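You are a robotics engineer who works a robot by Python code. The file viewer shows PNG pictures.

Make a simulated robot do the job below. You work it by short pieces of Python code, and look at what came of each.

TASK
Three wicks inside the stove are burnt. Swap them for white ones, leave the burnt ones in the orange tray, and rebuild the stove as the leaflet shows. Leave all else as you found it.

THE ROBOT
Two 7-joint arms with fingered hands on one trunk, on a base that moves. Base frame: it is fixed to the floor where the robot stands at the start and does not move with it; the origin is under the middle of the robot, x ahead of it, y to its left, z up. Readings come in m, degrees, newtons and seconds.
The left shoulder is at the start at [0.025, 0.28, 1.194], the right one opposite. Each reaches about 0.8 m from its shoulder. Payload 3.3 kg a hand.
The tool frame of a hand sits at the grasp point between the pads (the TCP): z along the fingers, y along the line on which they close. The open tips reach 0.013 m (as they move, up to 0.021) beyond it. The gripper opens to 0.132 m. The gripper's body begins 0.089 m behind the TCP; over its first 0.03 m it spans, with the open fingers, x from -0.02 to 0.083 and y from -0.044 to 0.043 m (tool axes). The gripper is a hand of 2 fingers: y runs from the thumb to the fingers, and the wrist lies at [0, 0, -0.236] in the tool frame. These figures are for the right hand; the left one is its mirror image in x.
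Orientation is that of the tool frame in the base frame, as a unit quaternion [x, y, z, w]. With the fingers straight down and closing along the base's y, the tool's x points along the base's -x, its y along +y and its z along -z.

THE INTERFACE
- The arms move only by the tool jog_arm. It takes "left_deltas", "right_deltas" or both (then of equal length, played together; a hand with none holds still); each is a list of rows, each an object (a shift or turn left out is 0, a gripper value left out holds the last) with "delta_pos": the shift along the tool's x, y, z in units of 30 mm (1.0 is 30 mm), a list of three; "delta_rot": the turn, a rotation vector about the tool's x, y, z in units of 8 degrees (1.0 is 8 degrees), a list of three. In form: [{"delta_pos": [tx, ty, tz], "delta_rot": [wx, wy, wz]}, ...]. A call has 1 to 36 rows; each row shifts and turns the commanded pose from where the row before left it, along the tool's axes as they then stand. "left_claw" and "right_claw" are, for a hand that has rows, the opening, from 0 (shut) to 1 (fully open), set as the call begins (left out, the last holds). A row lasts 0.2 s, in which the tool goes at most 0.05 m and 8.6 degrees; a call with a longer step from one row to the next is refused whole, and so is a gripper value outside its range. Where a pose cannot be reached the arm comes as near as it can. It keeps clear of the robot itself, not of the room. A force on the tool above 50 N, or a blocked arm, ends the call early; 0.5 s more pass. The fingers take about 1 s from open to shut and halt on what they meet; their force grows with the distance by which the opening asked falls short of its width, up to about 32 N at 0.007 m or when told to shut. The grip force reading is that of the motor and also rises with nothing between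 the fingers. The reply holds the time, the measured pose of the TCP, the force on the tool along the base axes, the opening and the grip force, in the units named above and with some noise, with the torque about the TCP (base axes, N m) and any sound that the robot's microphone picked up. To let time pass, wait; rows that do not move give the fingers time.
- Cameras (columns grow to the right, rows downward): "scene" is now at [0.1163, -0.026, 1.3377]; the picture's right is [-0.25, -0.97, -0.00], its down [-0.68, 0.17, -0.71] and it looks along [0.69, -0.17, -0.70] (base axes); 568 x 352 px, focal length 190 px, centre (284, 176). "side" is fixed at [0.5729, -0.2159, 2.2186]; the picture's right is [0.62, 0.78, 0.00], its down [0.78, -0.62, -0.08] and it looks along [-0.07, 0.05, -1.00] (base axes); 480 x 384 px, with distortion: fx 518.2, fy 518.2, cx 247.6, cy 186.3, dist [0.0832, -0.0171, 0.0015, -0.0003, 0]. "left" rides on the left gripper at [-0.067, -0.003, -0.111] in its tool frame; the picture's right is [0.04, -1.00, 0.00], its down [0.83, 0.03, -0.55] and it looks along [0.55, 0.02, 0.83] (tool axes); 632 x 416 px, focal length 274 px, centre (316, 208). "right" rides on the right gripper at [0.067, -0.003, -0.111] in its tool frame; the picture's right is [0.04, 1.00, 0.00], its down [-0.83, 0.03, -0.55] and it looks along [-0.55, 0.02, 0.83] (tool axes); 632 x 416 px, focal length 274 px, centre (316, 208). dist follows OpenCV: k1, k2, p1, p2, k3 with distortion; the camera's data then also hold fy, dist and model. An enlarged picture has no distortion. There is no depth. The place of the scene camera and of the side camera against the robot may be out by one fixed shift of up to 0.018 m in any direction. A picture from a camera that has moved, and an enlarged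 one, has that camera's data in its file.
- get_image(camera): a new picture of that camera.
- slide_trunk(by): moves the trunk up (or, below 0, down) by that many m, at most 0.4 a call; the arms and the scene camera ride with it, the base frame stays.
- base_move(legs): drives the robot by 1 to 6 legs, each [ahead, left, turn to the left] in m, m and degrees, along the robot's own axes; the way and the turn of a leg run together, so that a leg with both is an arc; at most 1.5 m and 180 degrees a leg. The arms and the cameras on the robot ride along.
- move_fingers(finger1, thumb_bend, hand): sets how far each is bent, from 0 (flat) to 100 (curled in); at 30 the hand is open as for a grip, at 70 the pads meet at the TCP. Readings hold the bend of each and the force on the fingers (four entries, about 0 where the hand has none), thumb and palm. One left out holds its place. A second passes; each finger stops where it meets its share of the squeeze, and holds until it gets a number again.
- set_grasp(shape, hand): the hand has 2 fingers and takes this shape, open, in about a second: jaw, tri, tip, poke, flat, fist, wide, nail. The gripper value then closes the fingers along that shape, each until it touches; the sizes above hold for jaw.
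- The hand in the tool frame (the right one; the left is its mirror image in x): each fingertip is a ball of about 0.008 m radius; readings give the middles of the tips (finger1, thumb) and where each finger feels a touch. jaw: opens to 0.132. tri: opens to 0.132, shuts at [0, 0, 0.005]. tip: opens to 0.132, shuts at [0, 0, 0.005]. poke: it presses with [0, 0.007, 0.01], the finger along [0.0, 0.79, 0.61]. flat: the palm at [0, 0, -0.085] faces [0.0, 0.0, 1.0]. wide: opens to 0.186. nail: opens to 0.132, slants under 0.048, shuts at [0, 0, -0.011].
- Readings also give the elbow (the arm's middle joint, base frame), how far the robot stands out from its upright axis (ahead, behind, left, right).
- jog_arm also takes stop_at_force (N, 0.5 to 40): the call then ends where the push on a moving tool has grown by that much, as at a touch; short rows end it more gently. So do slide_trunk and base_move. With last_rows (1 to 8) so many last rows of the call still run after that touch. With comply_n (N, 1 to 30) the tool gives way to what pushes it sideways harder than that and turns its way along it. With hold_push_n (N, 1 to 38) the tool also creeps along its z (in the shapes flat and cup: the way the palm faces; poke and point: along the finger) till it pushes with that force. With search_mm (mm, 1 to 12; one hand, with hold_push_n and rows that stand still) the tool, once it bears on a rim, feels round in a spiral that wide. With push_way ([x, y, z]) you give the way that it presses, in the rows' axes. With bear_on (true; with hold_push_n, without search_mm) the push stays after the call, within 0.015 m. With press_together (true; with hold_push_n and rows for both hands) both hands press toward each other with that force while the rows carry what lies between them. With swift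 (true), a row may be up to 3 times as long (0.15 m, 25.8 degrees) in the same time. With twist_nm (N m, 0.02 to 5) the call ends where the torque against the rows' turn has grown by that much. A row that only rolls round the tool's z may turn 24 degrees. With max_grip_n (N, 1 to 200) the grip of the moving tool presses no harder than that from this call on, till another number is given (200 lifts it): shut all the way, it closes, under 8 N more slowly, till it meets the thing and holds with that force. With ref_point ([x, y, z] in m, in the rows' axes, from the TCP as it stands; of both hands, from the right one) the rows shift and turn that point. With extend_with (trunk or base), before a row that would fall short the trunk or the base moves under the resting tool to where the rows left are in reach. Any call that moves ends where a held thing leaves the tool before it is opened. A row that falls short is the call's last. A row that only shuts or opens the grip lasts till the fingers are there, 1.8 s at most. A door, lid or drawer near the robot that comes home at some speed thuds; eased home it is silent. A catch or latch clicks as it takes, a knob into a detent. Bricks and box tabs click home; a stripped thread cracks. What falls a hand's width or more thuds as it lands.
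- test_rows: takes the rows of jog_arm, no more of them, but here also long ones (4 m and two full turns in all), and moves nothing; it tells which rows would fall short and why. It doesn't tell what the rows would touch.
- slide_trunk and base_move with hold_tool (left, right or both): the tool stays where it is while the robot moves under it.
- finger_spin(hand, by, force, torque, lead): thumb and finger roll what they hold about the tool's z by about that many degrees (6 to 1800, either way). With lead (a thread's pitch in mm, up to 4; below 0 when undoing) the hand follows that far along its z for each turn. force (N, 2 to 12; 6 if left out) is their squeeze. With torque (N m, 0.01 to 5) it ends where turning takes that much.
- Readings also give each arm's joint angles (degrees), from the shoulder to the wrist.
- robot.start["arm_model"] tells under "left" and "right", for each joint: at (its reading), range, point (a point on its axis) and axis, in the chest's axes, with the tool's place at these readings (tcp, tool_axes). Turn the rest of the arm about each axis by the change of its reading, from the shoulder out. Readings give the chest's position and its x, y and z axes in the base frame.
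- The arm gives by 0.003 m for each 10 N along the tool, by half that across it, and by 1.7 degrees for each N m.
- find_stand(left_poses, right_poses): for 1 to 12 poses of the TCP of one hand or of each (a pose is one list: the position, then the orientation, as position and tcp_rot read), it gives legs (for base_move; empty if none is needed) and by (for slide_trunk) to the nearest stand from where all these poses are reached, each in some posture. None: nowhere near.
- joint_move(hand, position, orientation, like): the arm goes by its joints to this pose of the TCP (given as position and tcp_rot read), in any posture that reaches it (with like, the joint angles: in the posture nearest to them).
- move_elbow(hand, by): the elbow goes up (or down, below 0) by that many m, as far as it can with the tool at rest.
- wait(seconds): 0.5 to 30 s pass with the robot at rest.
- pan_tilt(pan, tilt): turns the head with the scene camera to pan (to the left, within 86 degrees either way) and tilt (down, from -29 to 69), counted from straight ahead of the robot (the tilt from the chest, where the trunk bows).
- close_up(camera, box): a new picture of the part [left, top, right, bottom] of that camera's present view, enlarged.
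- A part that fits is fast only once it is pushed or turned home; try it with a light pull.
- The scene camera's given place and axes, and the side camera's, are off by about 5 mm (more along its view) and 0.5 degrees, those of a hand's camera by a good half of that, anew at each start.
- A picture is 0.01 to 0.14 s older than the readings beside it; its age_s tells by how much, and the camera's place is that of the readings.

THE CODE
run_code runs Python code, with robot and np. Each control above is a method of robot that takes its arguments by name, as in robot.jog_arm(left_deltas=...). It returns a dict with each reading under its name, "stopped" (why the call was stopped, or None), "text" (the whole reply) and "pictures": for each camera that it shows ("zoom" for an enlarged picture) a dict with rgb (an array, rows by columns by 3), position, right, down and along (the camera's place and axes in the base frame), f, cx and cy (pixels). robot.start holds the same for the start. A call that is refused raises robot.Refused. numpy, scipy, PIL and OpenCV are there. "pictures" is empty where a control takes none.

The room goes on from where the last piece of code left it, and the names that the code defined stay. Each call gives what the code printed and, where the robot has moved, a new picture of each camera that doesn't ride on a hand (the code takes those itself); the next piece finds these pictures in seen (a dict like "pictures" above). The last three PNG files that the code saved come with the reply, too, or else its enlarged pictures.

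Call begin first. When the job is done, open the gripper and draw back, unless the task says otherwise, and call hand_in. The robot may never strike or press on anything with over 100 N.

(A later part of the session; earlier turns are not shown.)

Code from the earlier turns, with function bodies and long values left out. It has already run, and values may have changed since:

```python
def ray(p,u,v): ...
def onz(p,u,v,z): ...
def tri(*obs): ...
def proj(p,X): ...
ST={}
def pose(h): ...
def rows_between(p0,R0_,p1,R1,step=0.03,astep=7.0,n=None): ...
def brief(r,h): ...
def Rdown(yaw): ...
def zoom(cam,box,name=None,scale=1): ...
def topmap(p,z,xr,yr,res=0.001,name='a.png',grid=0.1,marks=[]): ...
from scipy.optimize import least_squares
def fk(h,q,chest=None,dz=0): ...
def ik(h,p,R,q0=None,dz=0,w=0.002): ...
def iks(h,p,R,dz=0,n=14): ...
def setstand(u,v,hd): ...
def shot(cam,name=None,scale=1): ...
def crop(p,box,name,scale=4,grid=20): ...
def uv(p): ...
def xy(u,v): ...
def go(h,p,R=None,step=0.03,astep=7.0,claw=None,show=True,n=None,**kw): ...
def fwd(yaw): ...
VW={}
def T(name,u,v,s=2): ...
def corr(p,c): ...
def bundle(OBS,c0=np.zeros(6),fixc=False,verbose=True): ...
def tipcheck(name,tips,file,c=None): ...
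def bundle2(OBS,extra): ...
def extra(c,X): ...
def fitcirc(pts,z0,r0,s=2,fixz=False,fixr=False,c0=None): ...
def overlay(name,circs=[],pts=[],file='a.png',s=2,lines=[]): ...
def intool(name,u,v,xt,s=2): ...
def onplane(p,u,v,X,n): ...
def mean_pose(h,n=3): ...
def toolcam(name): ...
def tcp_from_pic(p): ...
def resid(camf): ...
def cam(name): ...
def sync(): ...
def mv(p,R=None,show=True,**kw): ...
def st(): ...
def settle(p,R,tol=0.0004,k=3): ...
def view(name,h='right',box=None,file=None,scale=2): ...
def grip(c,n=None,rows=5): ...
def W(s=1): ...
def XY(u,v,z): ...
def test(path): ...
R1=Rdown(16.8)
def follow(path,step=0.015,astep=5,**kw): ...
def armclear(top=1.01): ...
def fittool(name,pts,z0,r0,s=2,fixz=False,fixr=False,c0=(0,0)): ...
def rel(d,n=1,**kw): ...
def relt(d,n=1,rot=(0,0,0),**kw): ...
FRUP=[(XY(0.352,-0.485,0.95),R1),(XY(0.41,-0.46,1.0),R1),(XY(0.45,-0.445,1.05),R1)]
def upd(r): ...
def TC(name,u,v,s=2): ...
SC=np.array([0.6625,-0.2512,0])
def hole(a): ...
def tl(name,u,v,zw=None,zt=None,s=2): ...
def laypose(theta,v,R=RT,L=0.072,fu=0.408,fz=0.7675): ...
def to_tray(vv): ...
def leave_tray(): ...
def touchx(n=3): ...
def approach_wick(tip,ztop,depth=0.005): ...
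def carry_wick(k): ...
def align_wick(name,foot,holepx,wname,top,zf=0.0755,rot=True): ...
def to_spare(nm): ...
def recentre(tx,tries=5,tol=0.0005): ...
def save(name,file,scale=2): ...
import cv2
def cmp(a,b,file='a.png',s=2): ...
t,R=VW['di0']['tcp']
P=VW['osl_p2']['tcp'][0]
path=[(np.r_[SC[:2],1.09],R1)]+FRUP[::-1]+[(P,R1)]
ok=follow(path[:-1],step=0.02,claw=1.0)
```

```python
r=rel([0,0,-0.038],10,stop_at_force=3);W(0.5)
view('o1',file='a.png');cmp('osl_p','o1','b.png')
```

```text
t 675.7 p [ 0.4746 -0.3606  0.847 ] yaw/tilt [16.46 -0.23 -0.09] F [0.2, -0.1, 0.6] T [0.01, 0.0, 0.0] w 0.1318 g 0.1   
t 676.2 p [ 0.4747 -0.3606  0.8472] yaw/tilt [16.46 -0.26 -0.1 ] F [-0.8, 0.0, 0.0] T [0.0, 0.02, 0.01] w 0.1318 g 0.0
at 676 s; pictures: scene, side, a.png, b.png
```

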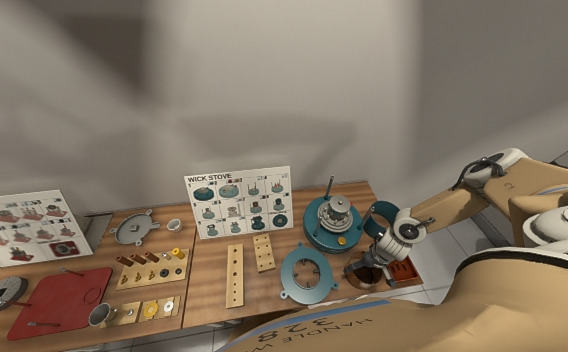

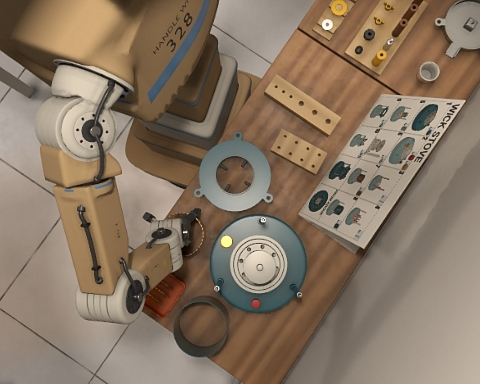

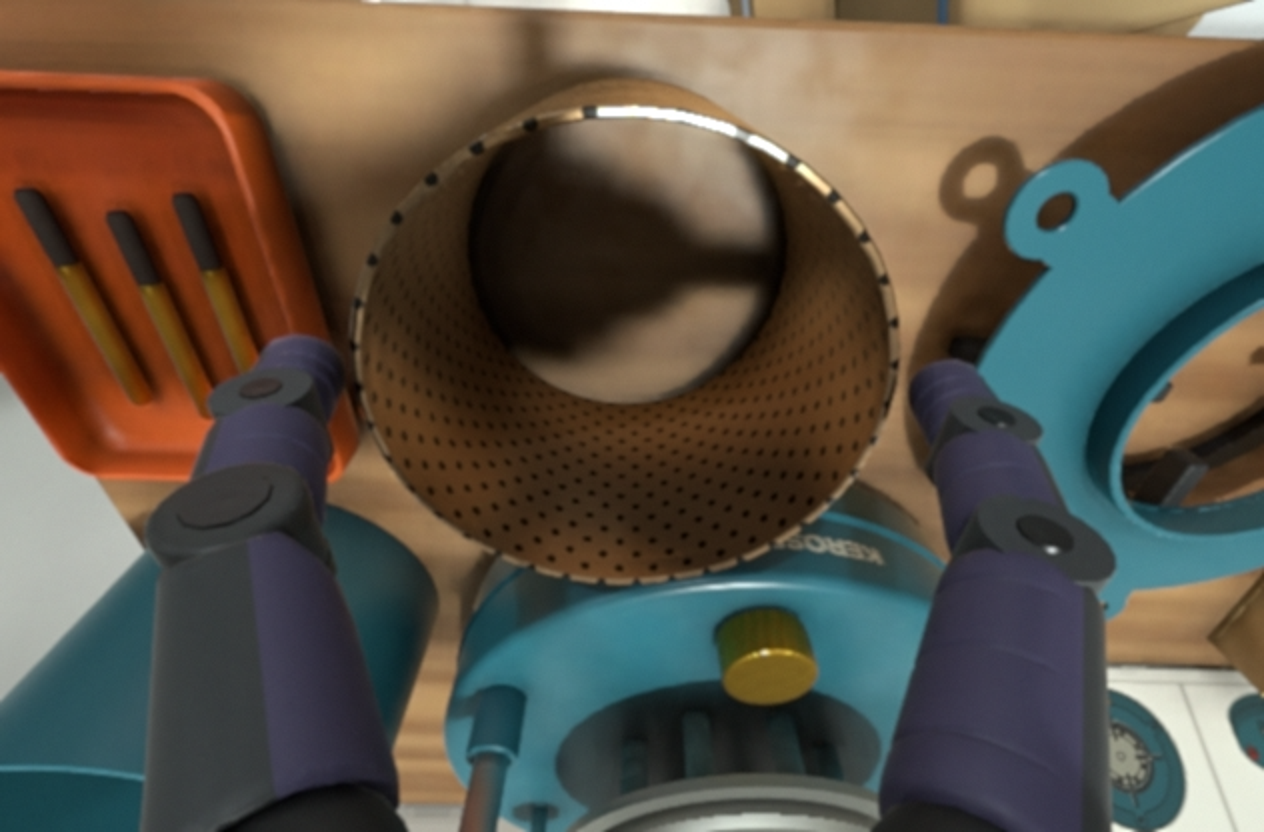

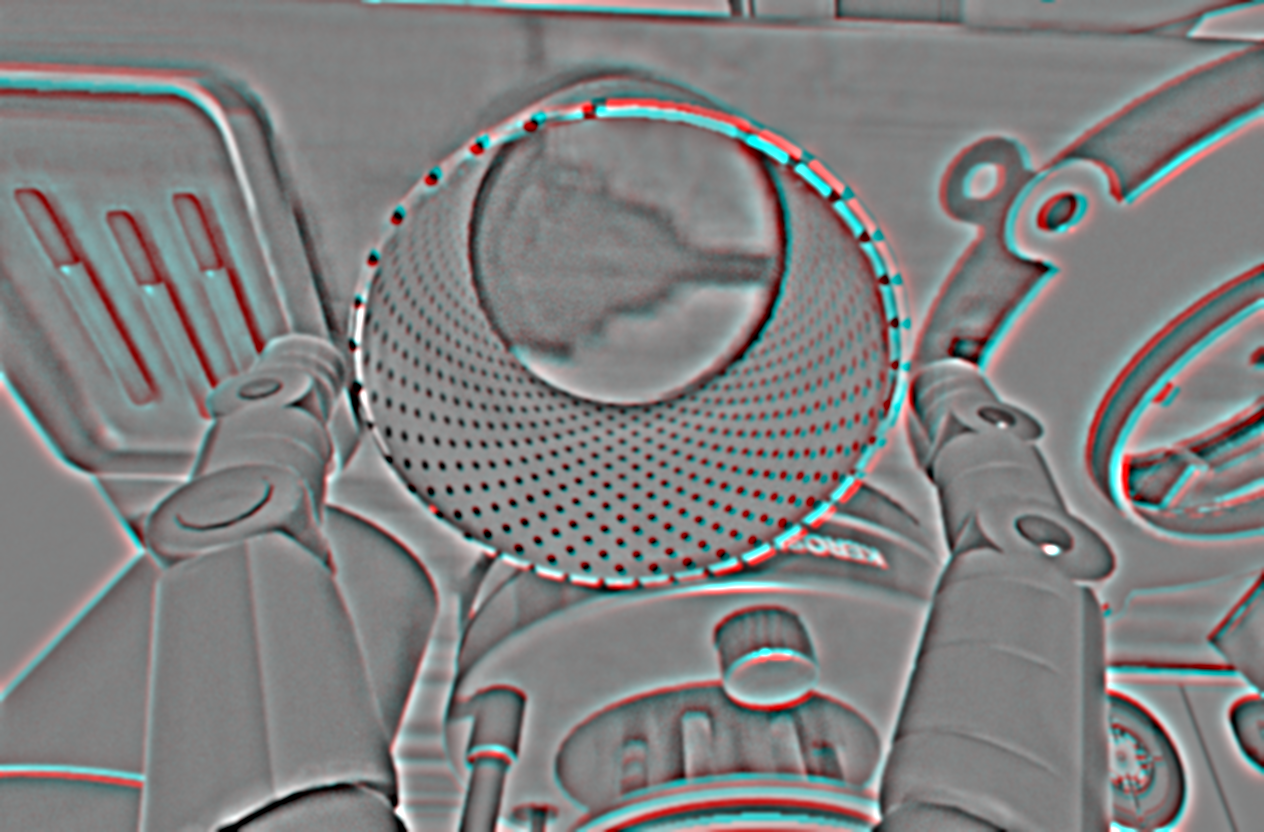

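```python
relt([-0.0014,-0.0007,0.0018],2)
view('o2');cmp('osl_p','o2','a.png')
grip(0,12,5);tx=touchx(2)
r=rel([0,0,0.03],6,stop_at_force=6);W(0.5)
view('o3');cmp('osl_l','o3','b.png');print(ST.get('right_touch'))
```

```text
t 676.8 p [ 0.4776 -0.3627  0.8454] yaw/tilt [16.51 -0.29 -0.12] F [0.8, -0.9, -0.6] T [0.0, 0.01, -0.01] w 0.1318 g 0.0   
t 678.7 p [ 0.4773 -0.3625  0.8457] yaw/tilt [16.52 -0.27 -0.09] F [0.5, 0.0, 1.4] T [0.01, 0.05, -0.02] w 0.1118 g 12.3   
[[0.0004, 0.0619, 0.0055], [-0.0002, -0.0653, 0.0051]] [11.6, 0.0, 0.1, 0.0, 11.7, 0.0]
touch mean [ 0.0007  0.0574  0.0058 -0.0001 -0.0592  0.0003] x [ 0.001  -0.0007  0.0004  0.0005] w 0.1118 g 11.5
t 681.4 p [ 0.4767 -0.3614  0.8745] yaw/tilt [16.47 -0.21 -0.06] F [-0.4, 0.3, -0.7] T [-0.02, 0.01, 0.0] w 0.1117 g 12.1   
t 681.9 p [ 0.4769 -0.3613  0.8743] yaw/tilt [16.47 -0.22 -0.07] F [0.0, 0.3, -1.5] T [0.0, 0.05, 0.0] w 0.1117 g 12.1   
[[0.0015, 0.0569, 0.0059], [-0.0007, -0.0593, 0.0]]
at 682 s; pictures: scene, side, a.png, b.png
```

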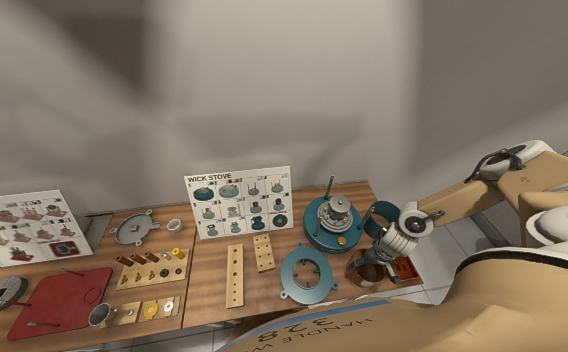

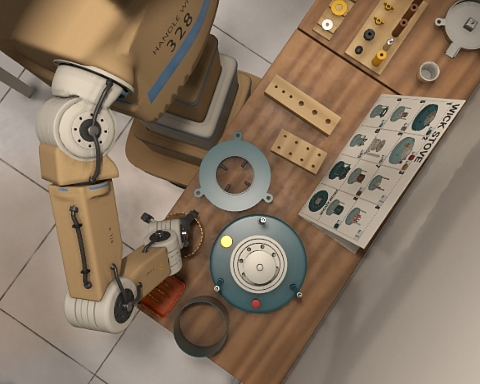

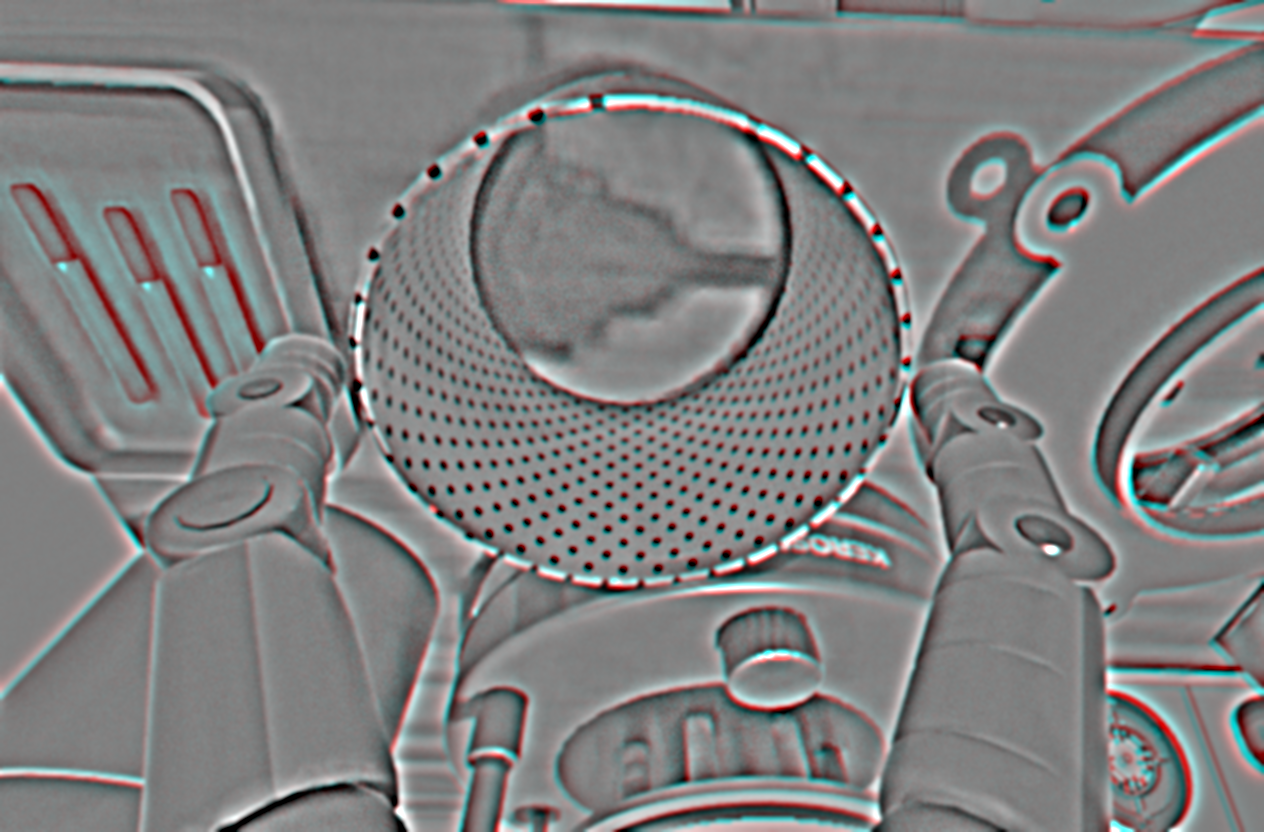

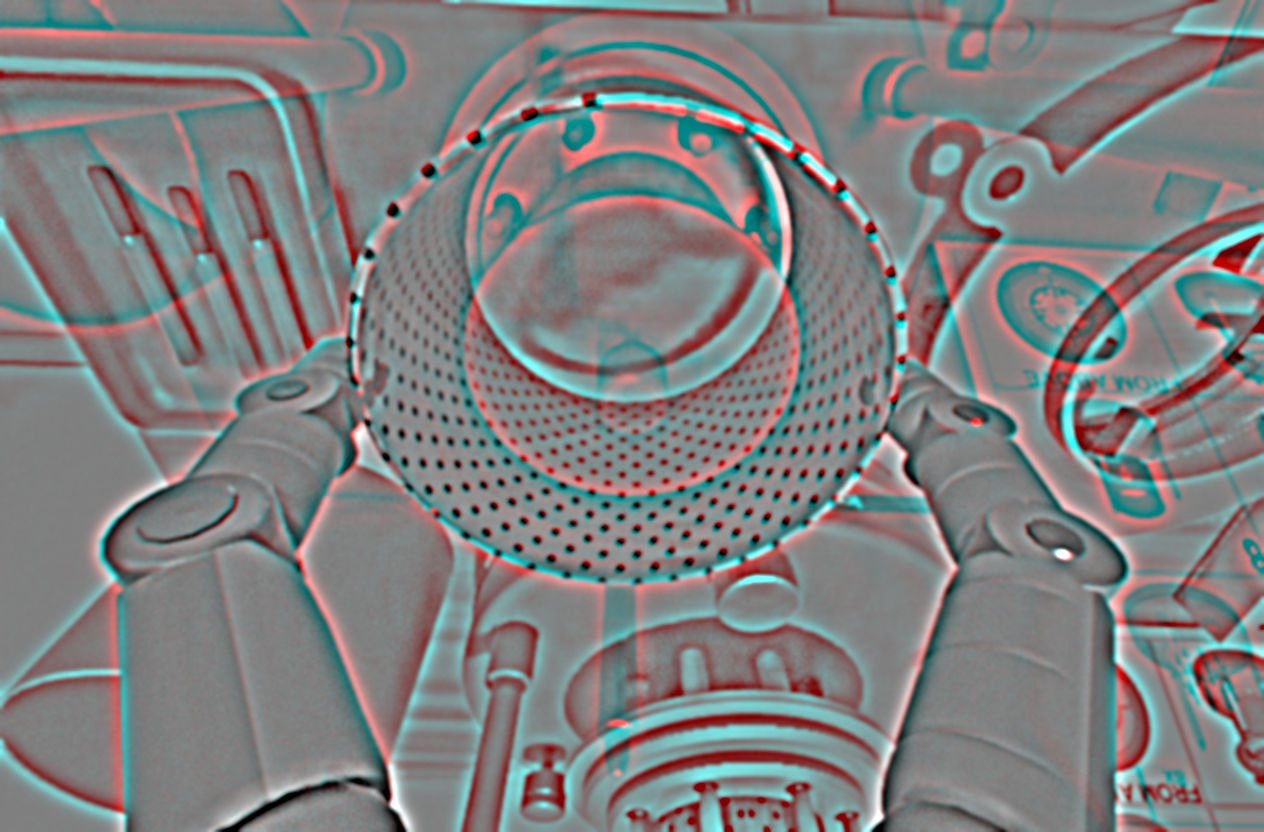

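```python
H=VW['osl_l2']['tcp'][0]
path=[(XY(0.352,-0.485,0.95),R1),(XY(0.41,-0.46,1.0),R1),(XY(0.44,-0.445,1.09),R1),(np.r_[SC[:2]+[0.001,0.0005],1.0916],R1)]
test(path)
ok=follow(path,step=0.015);W(0.5)
view('o4',file='a.png');cmp('osl_l2','o4','b.png')
```

```text
10 every row is in reach
right fingertips at the last pose, as now bent (base frame): [[0.646, -0.191, 1.085], [0.683, -0.313, 1.086]]
t 683.5 p [ 0.4769 -0.3629  0.9498] yaw/tilt [17.07  0.29  0.09] F [1.0, -0.6, -0.3] T [-0.01, 0.03, -0.06] w 0.1117 g 12.0   
t 685.1 p [ 0.5261 -0.3223  1.0014] yaw/tilt [16.48 -0.26  0.14] F [-0.5, -0.9, -1.4] T [0.0, 0.05, -0.03] w 0.111 g 12.1   
t 686.9 p [ 0.5494 -0.2999  1.088 ] yaw/tilt [16.94  0.28 -0.18] F [0.2, 0.4, -1.4] T [0.01, -0.03, 0.02] w 0.111 g 12.0   
t 689.3 p [ 0.6623 -0.2522  1.0935] yaw/tilt [16.8  -0.41  0.1 ] F [0.5, 0.4, -0.6] T [-0.03, -0.04, 0.02] w 0.11 g 12.2   
t 689.8 p [ 0.6625 -0.252   1.0935] yaw/tilt [16.77 -0.45  0.09] F [-0.2, -0.1, -0.4] T [0.0, -0.04, -0.01] w 0.11 g 12.2
at 690 s; pictures: scene, side, a.png, b.png
```

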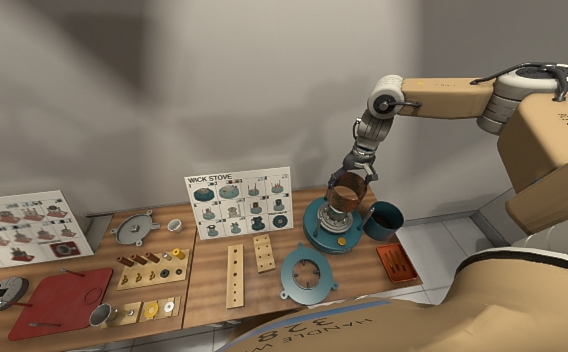

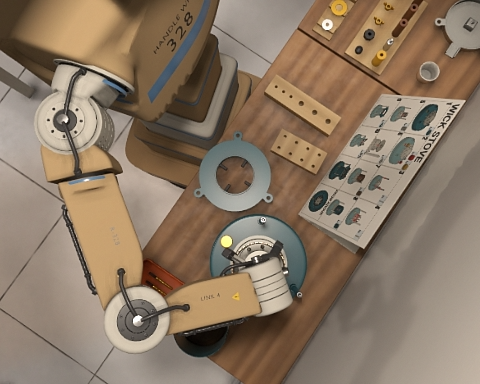

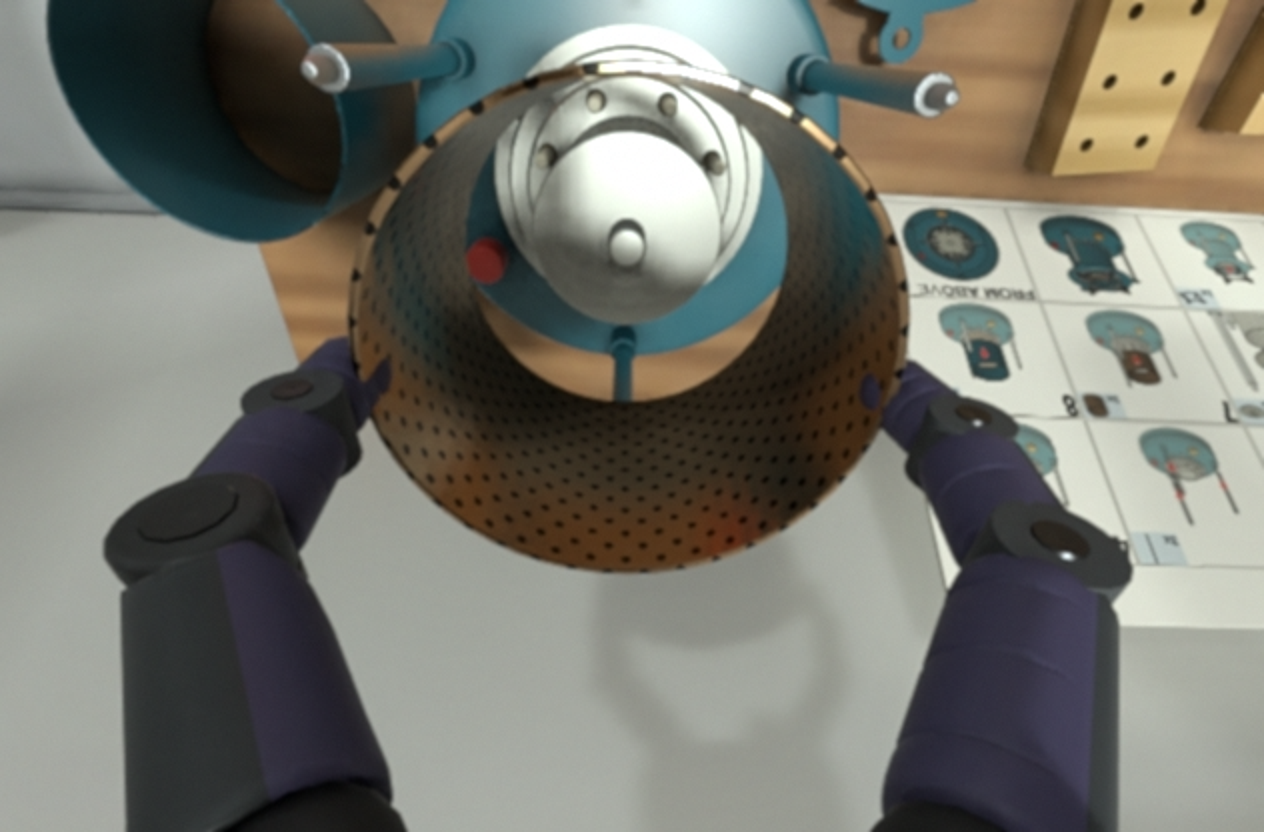

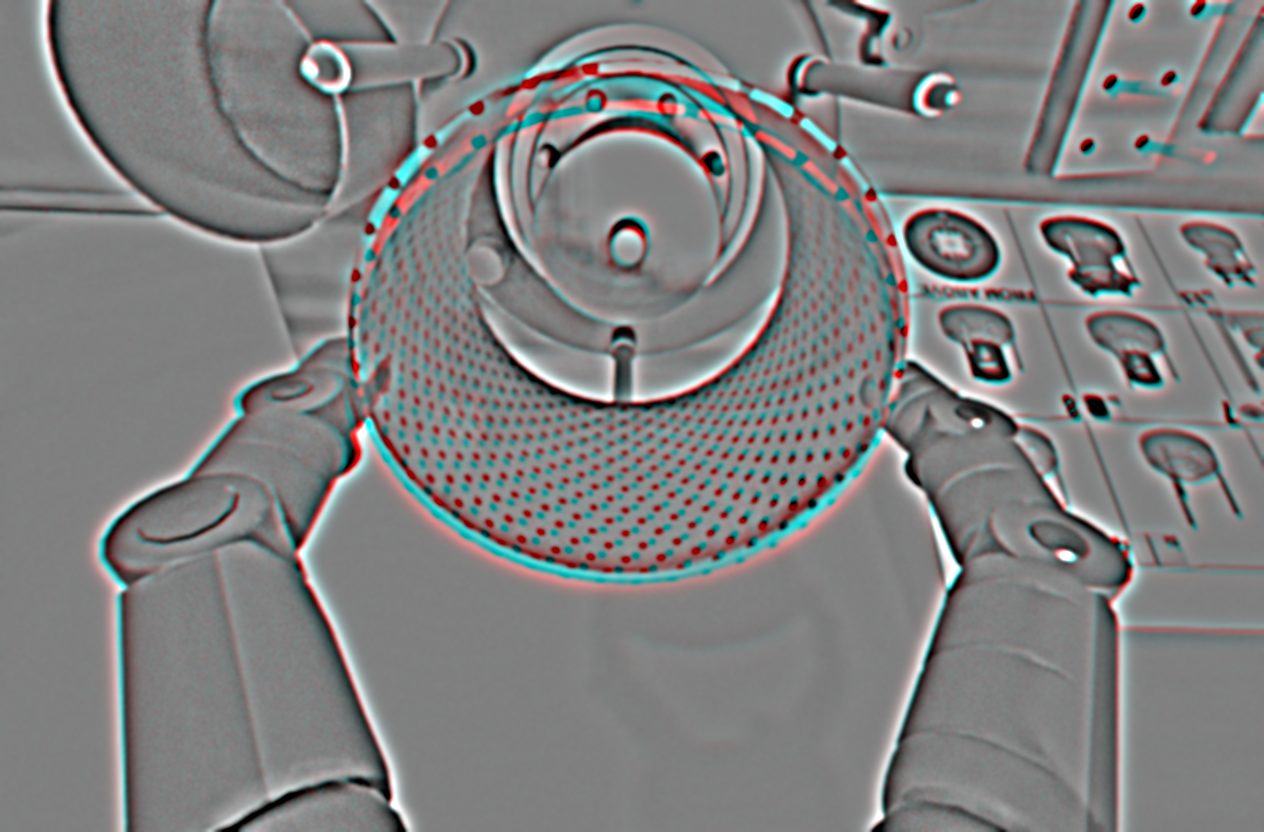

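```python
r=rel([0,0,-0.088],7,max_grip_n=9)
view('o5',file='a.png');cmp('osl_l','o5','b.png');print(ST.get('right_touch'))
```

```text
t 691.5 p [ 0.6618 -0.252   1.0043] yaw/tilt [16.74 -0.17  0.1 ] F [-0.3, 0.4, -1.3] T [-0.04, -0.03, -0.01] w 0.1101 g 9.4   
[[0.0007, 0.0574, 0.005], [0.0003, -0.058, 0.0016]]
at 692 s; pictures: scene, side, a.png, b.png
```

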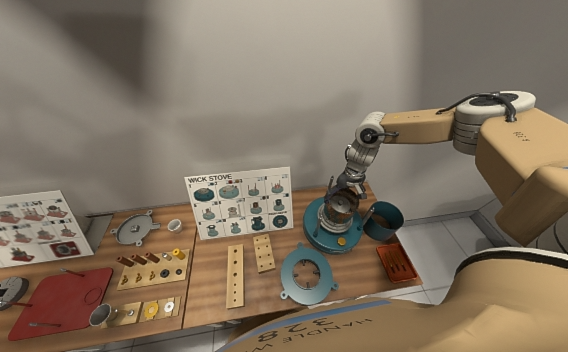

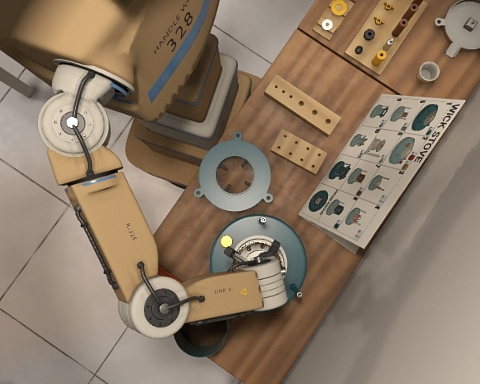

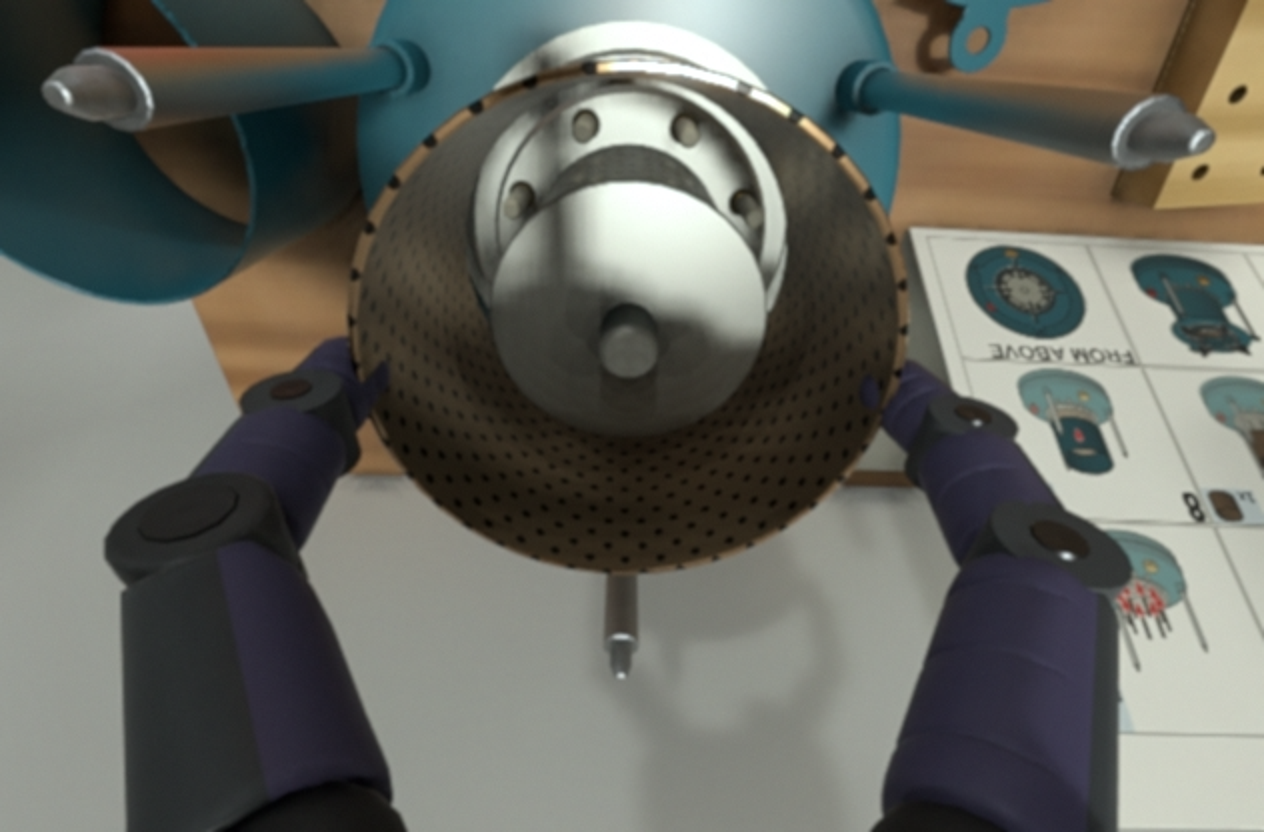

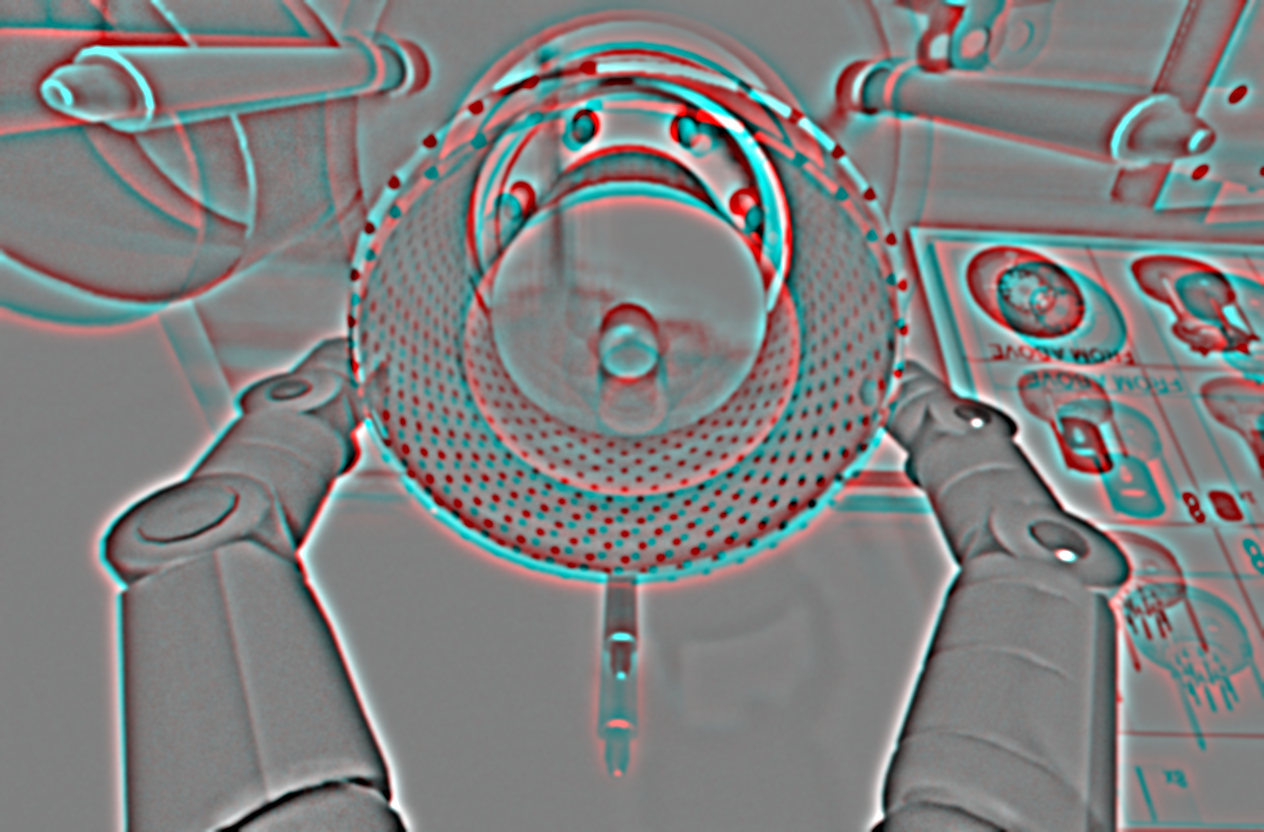

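```python
def ray(name,u,v,s=2):
    p=toolcam(name);a=onz(p,u/s,v/s,0.0);b=onz(p,u/s,v/s,0.1);return a,(b-a)/np.linalg.norm(b-a)
def fitcyl(name,rings,x0,s=2,free=()):
    # rings: list of (pts,radius,height along axis); x=[cx,cy,cz,ax,ay]
    rs=[([ray(name,*q,s) for q in pts],r,h) for pts,r,h in rings]
    def f(x):
        n=np.array([x[3],x[4],1.]);n/=np.linalg.norm(n);out=[]
        for i,(rays,r,h) in enumerate(rs):
            c=x[:3]+n*h
            if i in free: r=x[5+list(free).index(i)]
            for a,d in rays:
                X=a+d*((c-a)@n)/(d@n);out.append((np.linalg.norm(X-c)-r)*1000)
        return out
    o=least_squares(f,np.r_[x0,0,0,[rs[i][1] for i in free]],x_scale=0.001);n=np.array([o.x[3],o.x[4],1.]);n/=np.linalg.norm(n)
    print(name,'c',o.x[:3],'tilt deg',np.degrees(o.x[3:5]),'ends',[o.x[:3]+n*h for _,_,h in rs][1:],'r',o.x[5:],'rms %.2f'%np.sqrt(np.mean(o.fun**2)))
    return o.x[:3],n
top=[(349,320),(365,225),(427,140),(520,78),(630,59),(745,82),(843,147),(897,240),(908,310),(880,430),(800,520),(630,573),(470,530),(385,445)]
bot=[(467,235),(480,305),(540,377),(625,402),(710,378),(775,300),(788,245),(775,170),(490,155),(640,83),(560,95),(700,97)]
c,n=fitcyl('o4',[(top,0.0578,0),(bot,0.056,0.0915)],[0,0,-0.008],free=(1,))
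top=[(347,340),(365,250),(427,170),(530,112),(630,98),(745,118),(843,187),(893,265),(904,340),(880,440),(805,527),(630,584),(470,540),(385,462)]
fitcyl('osl_l',[(top,0.0578,0)],[0,0,-0.008])
t,R=VW['o5']['tcp'];print('down in tool',R.inv().apply([0,0,-1]))
fittool('o5',[(492,315),(520,228),(570,192),(630,181),(700,198),(750,245),(767,315),(735,392),(630,436),(530,398)],0.041,0.0395,fixr=True)
for q in [(585,123),(686,128),(518,198),(745,205)]: print(tl('o5',*q,zw=0.887))
```

```text
Traceback (most recent call last):
  File "code140", line 2, in ray
    p=toolcam(name);a=onz(p,u/s,v/s,0.0);b=onz(p,u/s,v/s,0.1);return a,(b-a)/np.linalg.norm(b-a)
                      ~~~^^^^^^^^^^^^^^^
  File "code3", line 15, in onz
    o,d=ray(p,u,v); return o+d*(z-o[2])/d[2]
        ~~~^^^^^^^
  File "code140", line 2, in ray
    p=toolcam(name);a=onz(p,u/s,v/s,0.0);b=onz(p,u/s,v/s,0.1);return a,(b-a)/np.linalg.norm(b-a)
  File "code34", line 7, in toolcam
    q=dict(VW[name]);q['position']=MP;q['right'],q['down'],q['along']=MR.as_matrix().T
           ~~^^^^^^
TypeError: unhashable type: 'dict'
at 692 s; pictures: none, as the robot has not moved
```

```python
tray_=ray
def ray(p,u,v):
    if p.get('dist') is not None and np.any(np.asarray(p['dist'])!=0):
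        K=np.array([[p['f'],0,p['cx']],[0,p.get('fy',p['f']),p['cy']],[0,0,1]]);x,y=cv2.undistortPoints(np.array([[[u,v]]],float),K,np.array(p['dist'],float))[0,0]
    else: x=(u-p['cx'])/p['f'];y=(v-p['cy'])/p['f']
    d=np.array(p['along'])+x*np.array(p['right'])+y*np.array(p['down']);return np.array(p['position'],float),d/np.linalg.norm(d)
def fitcyl(name,rings,x0,s=2,free=()):
    pc=toolcam(name)
    rs=[([ray(pc,q[0]/s,q[1]/s) for q in pts],r,h) for pts,r,h in rings]
    def f(x):
        n=np.array([x[3],x[4],1.]);n/=np.linalg.norm(n);out=[]
        for i,(rays,r,h) in enumerate(rs):
            c=x[:3]+n*h
            if i in free: r=x[5+list(free).index(i)]
            for a,d in rays:
                X=a+d*((c-a)@n)/(d@n);out.append((np.linalg.norm(X-c)-r)*1000)
        return out
    o=least_squares(f,np.r_[x0,0,0,[rs[i][1] for i in free]],x_scale=0.001);n=np.array([o.x[3],o.x[4],1.]);n/=np.linalg.norm(n)
    print(name,'c',o.x[:3],'tilt deg',np.degrees(o.x[3:5]),'ends',[o.x[:3]+n*h for _,_,h in rs][1:],'r',o.x[5:],'rms %.2f'%np.sqrt(np.mean(o.fun**2)))
    return o.x[:3],n
top=[(349,320),(365,225),(427,140),(520,78),(630,59),(745,82),(843,147),(897,240),(908,310),(880,430),(800,520),(630,573),(470,530),(385,445)]
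bot=[(467,235),(480,305),(540,377),(625,402),(710,378),(775,300),(788,245),(775,170),(490,155),(640,83),(560,95),(700,97)]
c,n=fitcyl('o4',[(top,0.0578,0),(bot,0.056,0.0915)],[0,0,-0.008],free=(1,))
top=[(347,340),(365,250),(427,170),(530,112),(630,98),(745,118),(843,187),(893,265),(904,340),(880,440),(805,527),(630,584),(470,540),(385,462)]
fitcyl('osl_l',[(top,0.0578,0)],[0,0,-0.008])
t,R=VW['o5']['tcp'];print('down in tool',R.inv().apply([0,0,-1]))
fittool('o5',[(492,315),(520,228),(570,192),(630,181),(700,198),(750,245),(767,315),(735,392),(630,436),(530,398)],0.041,0.0395,fixr=True)
for q in [(585,123),(686,128),(518,198),(745,205)]: print(tl('o5',*q,zw=0.887))
view('o6',box=[200,10,432,163],file='a.png')
```

```text
o4 c [ 0.0054  0.0002 -0.0037] tilt deg [-2.8855 -0.43  ] ends [array([ 0.0008, -0.0005,  0.0877])] r [0.0565] rms 0.37
osl_l c [ 0.0004 -0.0003 -0.0056] tilt deg [ 0.2378 -0.0502] ends [] r [] rms 0.20
down in tool [ 0.0029 -0.0018  1.    ]
tool c [-0.002   0.0003  0.0413] r 0.0395 rms mm 0.20 world [ 0.6638 -0.251   0.9631]
[ 0.042  -0.0174  0.1173]
[0.0419 0.019  0.1173]
[ 0.0154 -0.0434  0.1173]
[0.0163 0.0445 0.1173]
at 692 s; pictures: a.png
```

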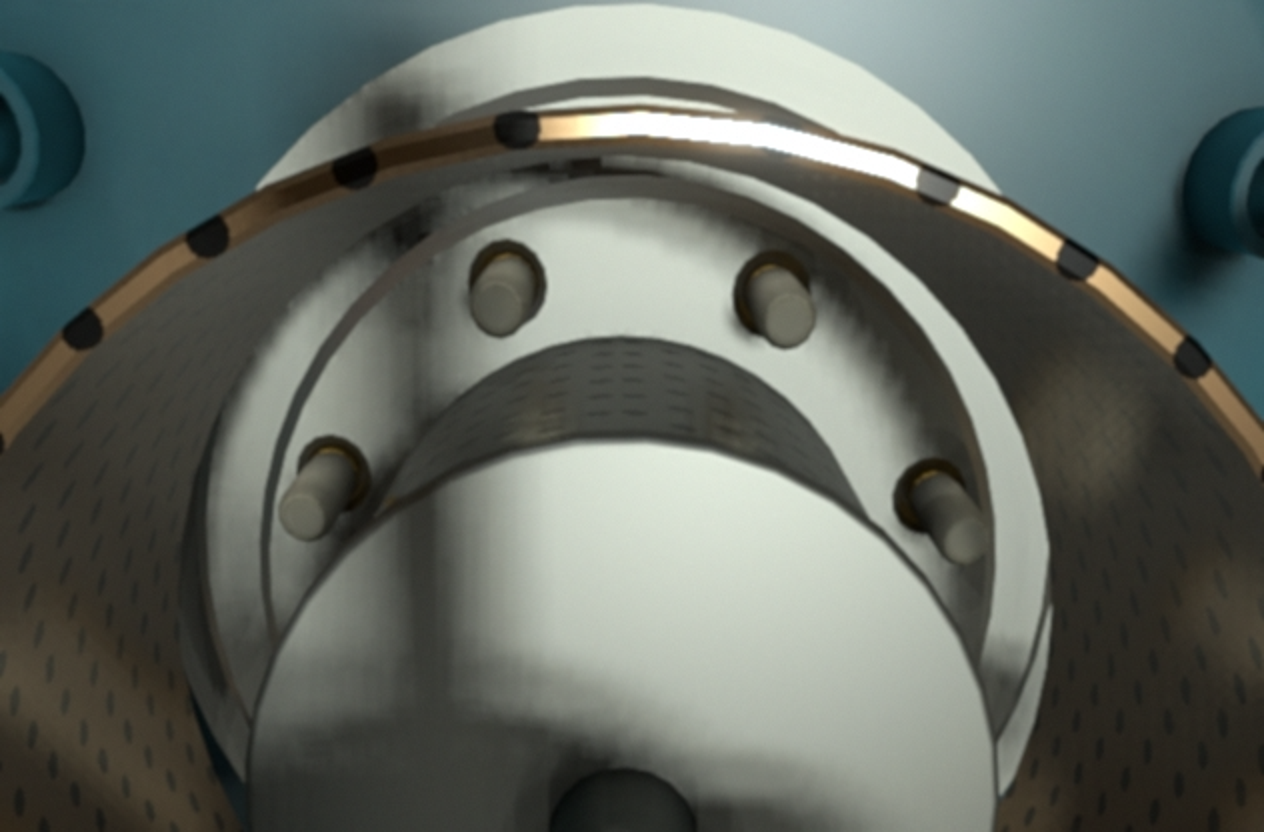

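```python
r=relt([-0.0064,0.0006,0],4,rot=(-0.3,2.9,0))
r=rel([0,0,-0.025],8,stop_at_force=2.5)
view('o7',file='a.png');view('o7z',box=[200,10,432,163],file='b.png');print(ST.get('right_touch'))
```

```text
t 692.8 p [ 0.668  -0.249   1.0048] yaw/tilt [16.7   2.67  0.44] F [-0.2, 0.2, -1.0] T [-0.02, -0.01, -0.01] w 0.1101 g 8.9   
t 694.7 p [ 0.6675 -0.2488  0.9802] yaw/tilt [16.69  2.7   0.35] F [-0.5, -0.8, -1.8] T [-0.01, 0.03, 0.01] w 0.1101 g 9.6   
[[0.0011, 0.0563, 0.0056], [0.0004, -0.0583, 0.0017]]
at 695 s; pictures: scene, side, a.png, b.png
```

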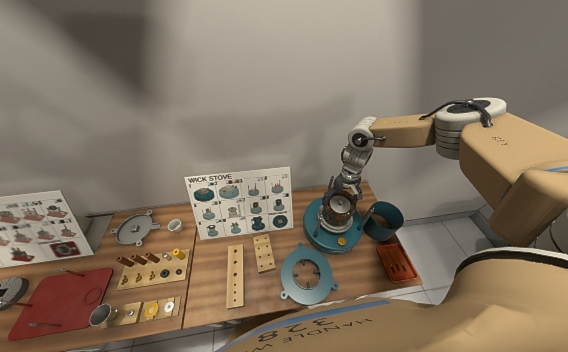

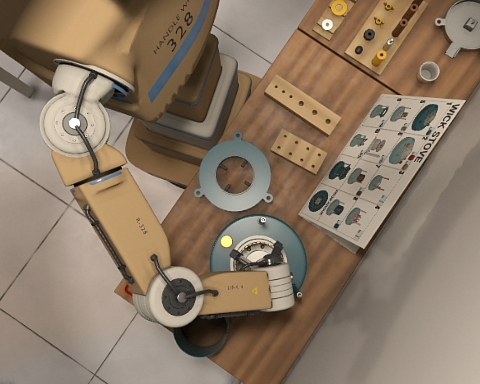

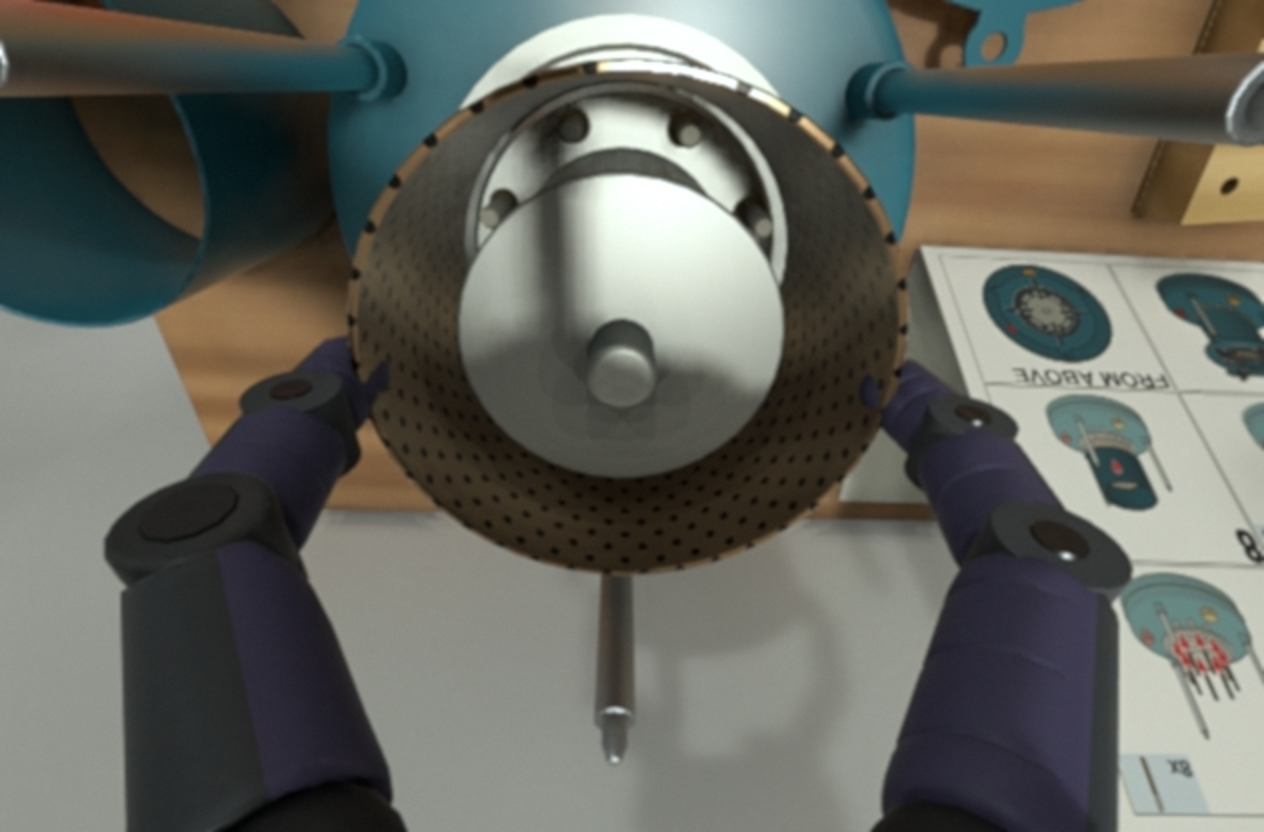

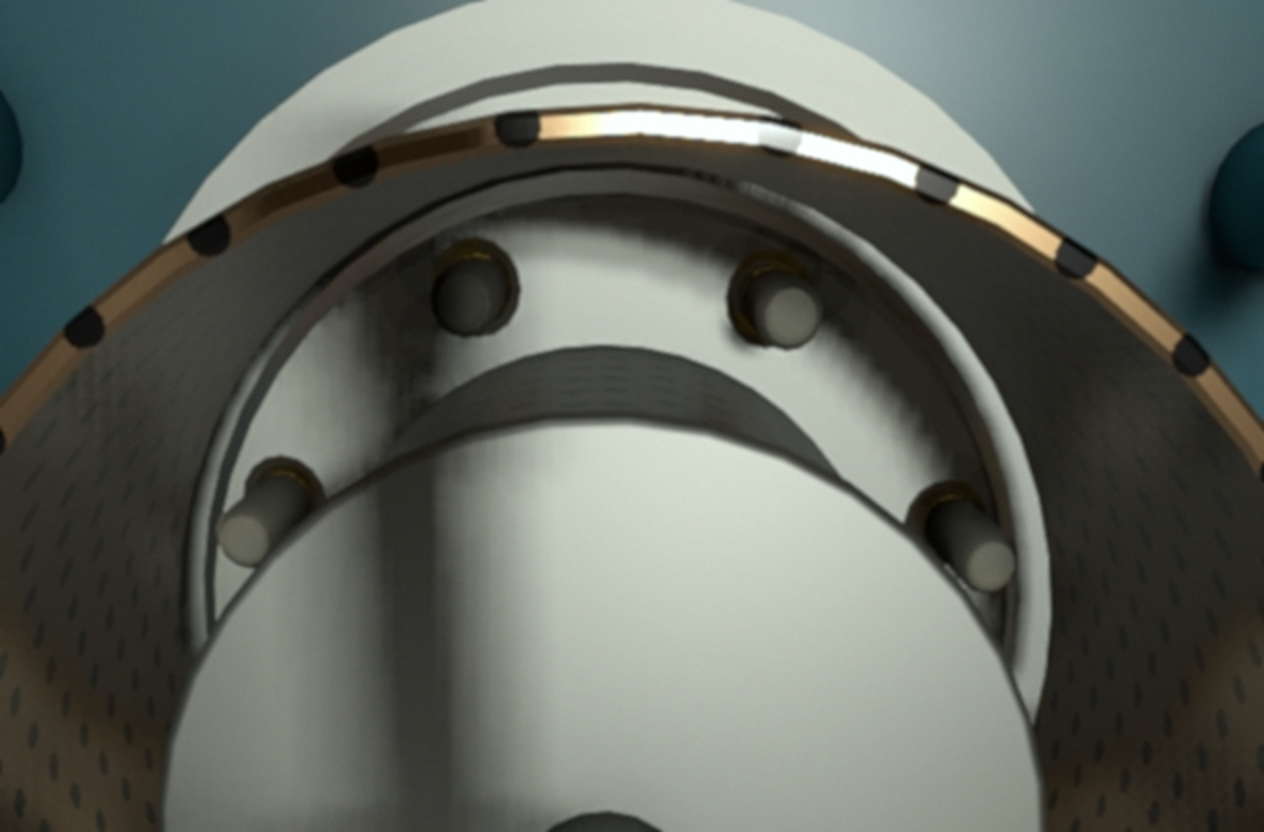

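```python
t,R=sync();dy=R.apply([0.0005,-0.0008,0]);dy[2]=0
r=rel(dy+[0,0,-0.005],3,stop_at_force=2.5)
if not r['stopped']: r=rel([0,0,-0.02],13,stop_at_force=3)
W(0.5)
view('o8',file='a.png');view('o8z',box=[200,10,432,163],file='b.png');print(ST.get('right_touch'))
zoom('scene',[300,175,375,245],'c.png',2)
```

```text
t 695.6 p [ 0.6665 -0.2496  0.9747] yaw/tilt [16.66  2.73  0.35] F [-0.5, 0.3, -1.4] T [0.01, 0.0, 0.0] w 0.1101 g 8.6   
t 697.9 p [ 0.6678 -0.2508  0.9639] yaw/tilt [16.74  2.75  0.5 ] F [-0.7, -0.1, -0.2] T [0.06, 0.0, 0.01] w 0.1106 g 8.6 STOP stopped in row 9 (right hand): the force on the tool changed by as much as was asked; the commanded pose now lies on the row's line, as far along as the tool got  
t 698.4 p [ 0.6678 -0.2509  0.9639] yaw/tilt [16.73  2.73  0.5 ] F [-0.5, 0.6, -0.3] T [0.08, 0.02, 0.01] w 0.1106 g 9.5   
[[0.001, 0.0576, 0.0048], [0.0002, -0.0576, 0.0014]]
at 698 s; pictures: scene, side, a.png, b.png, c.png
```

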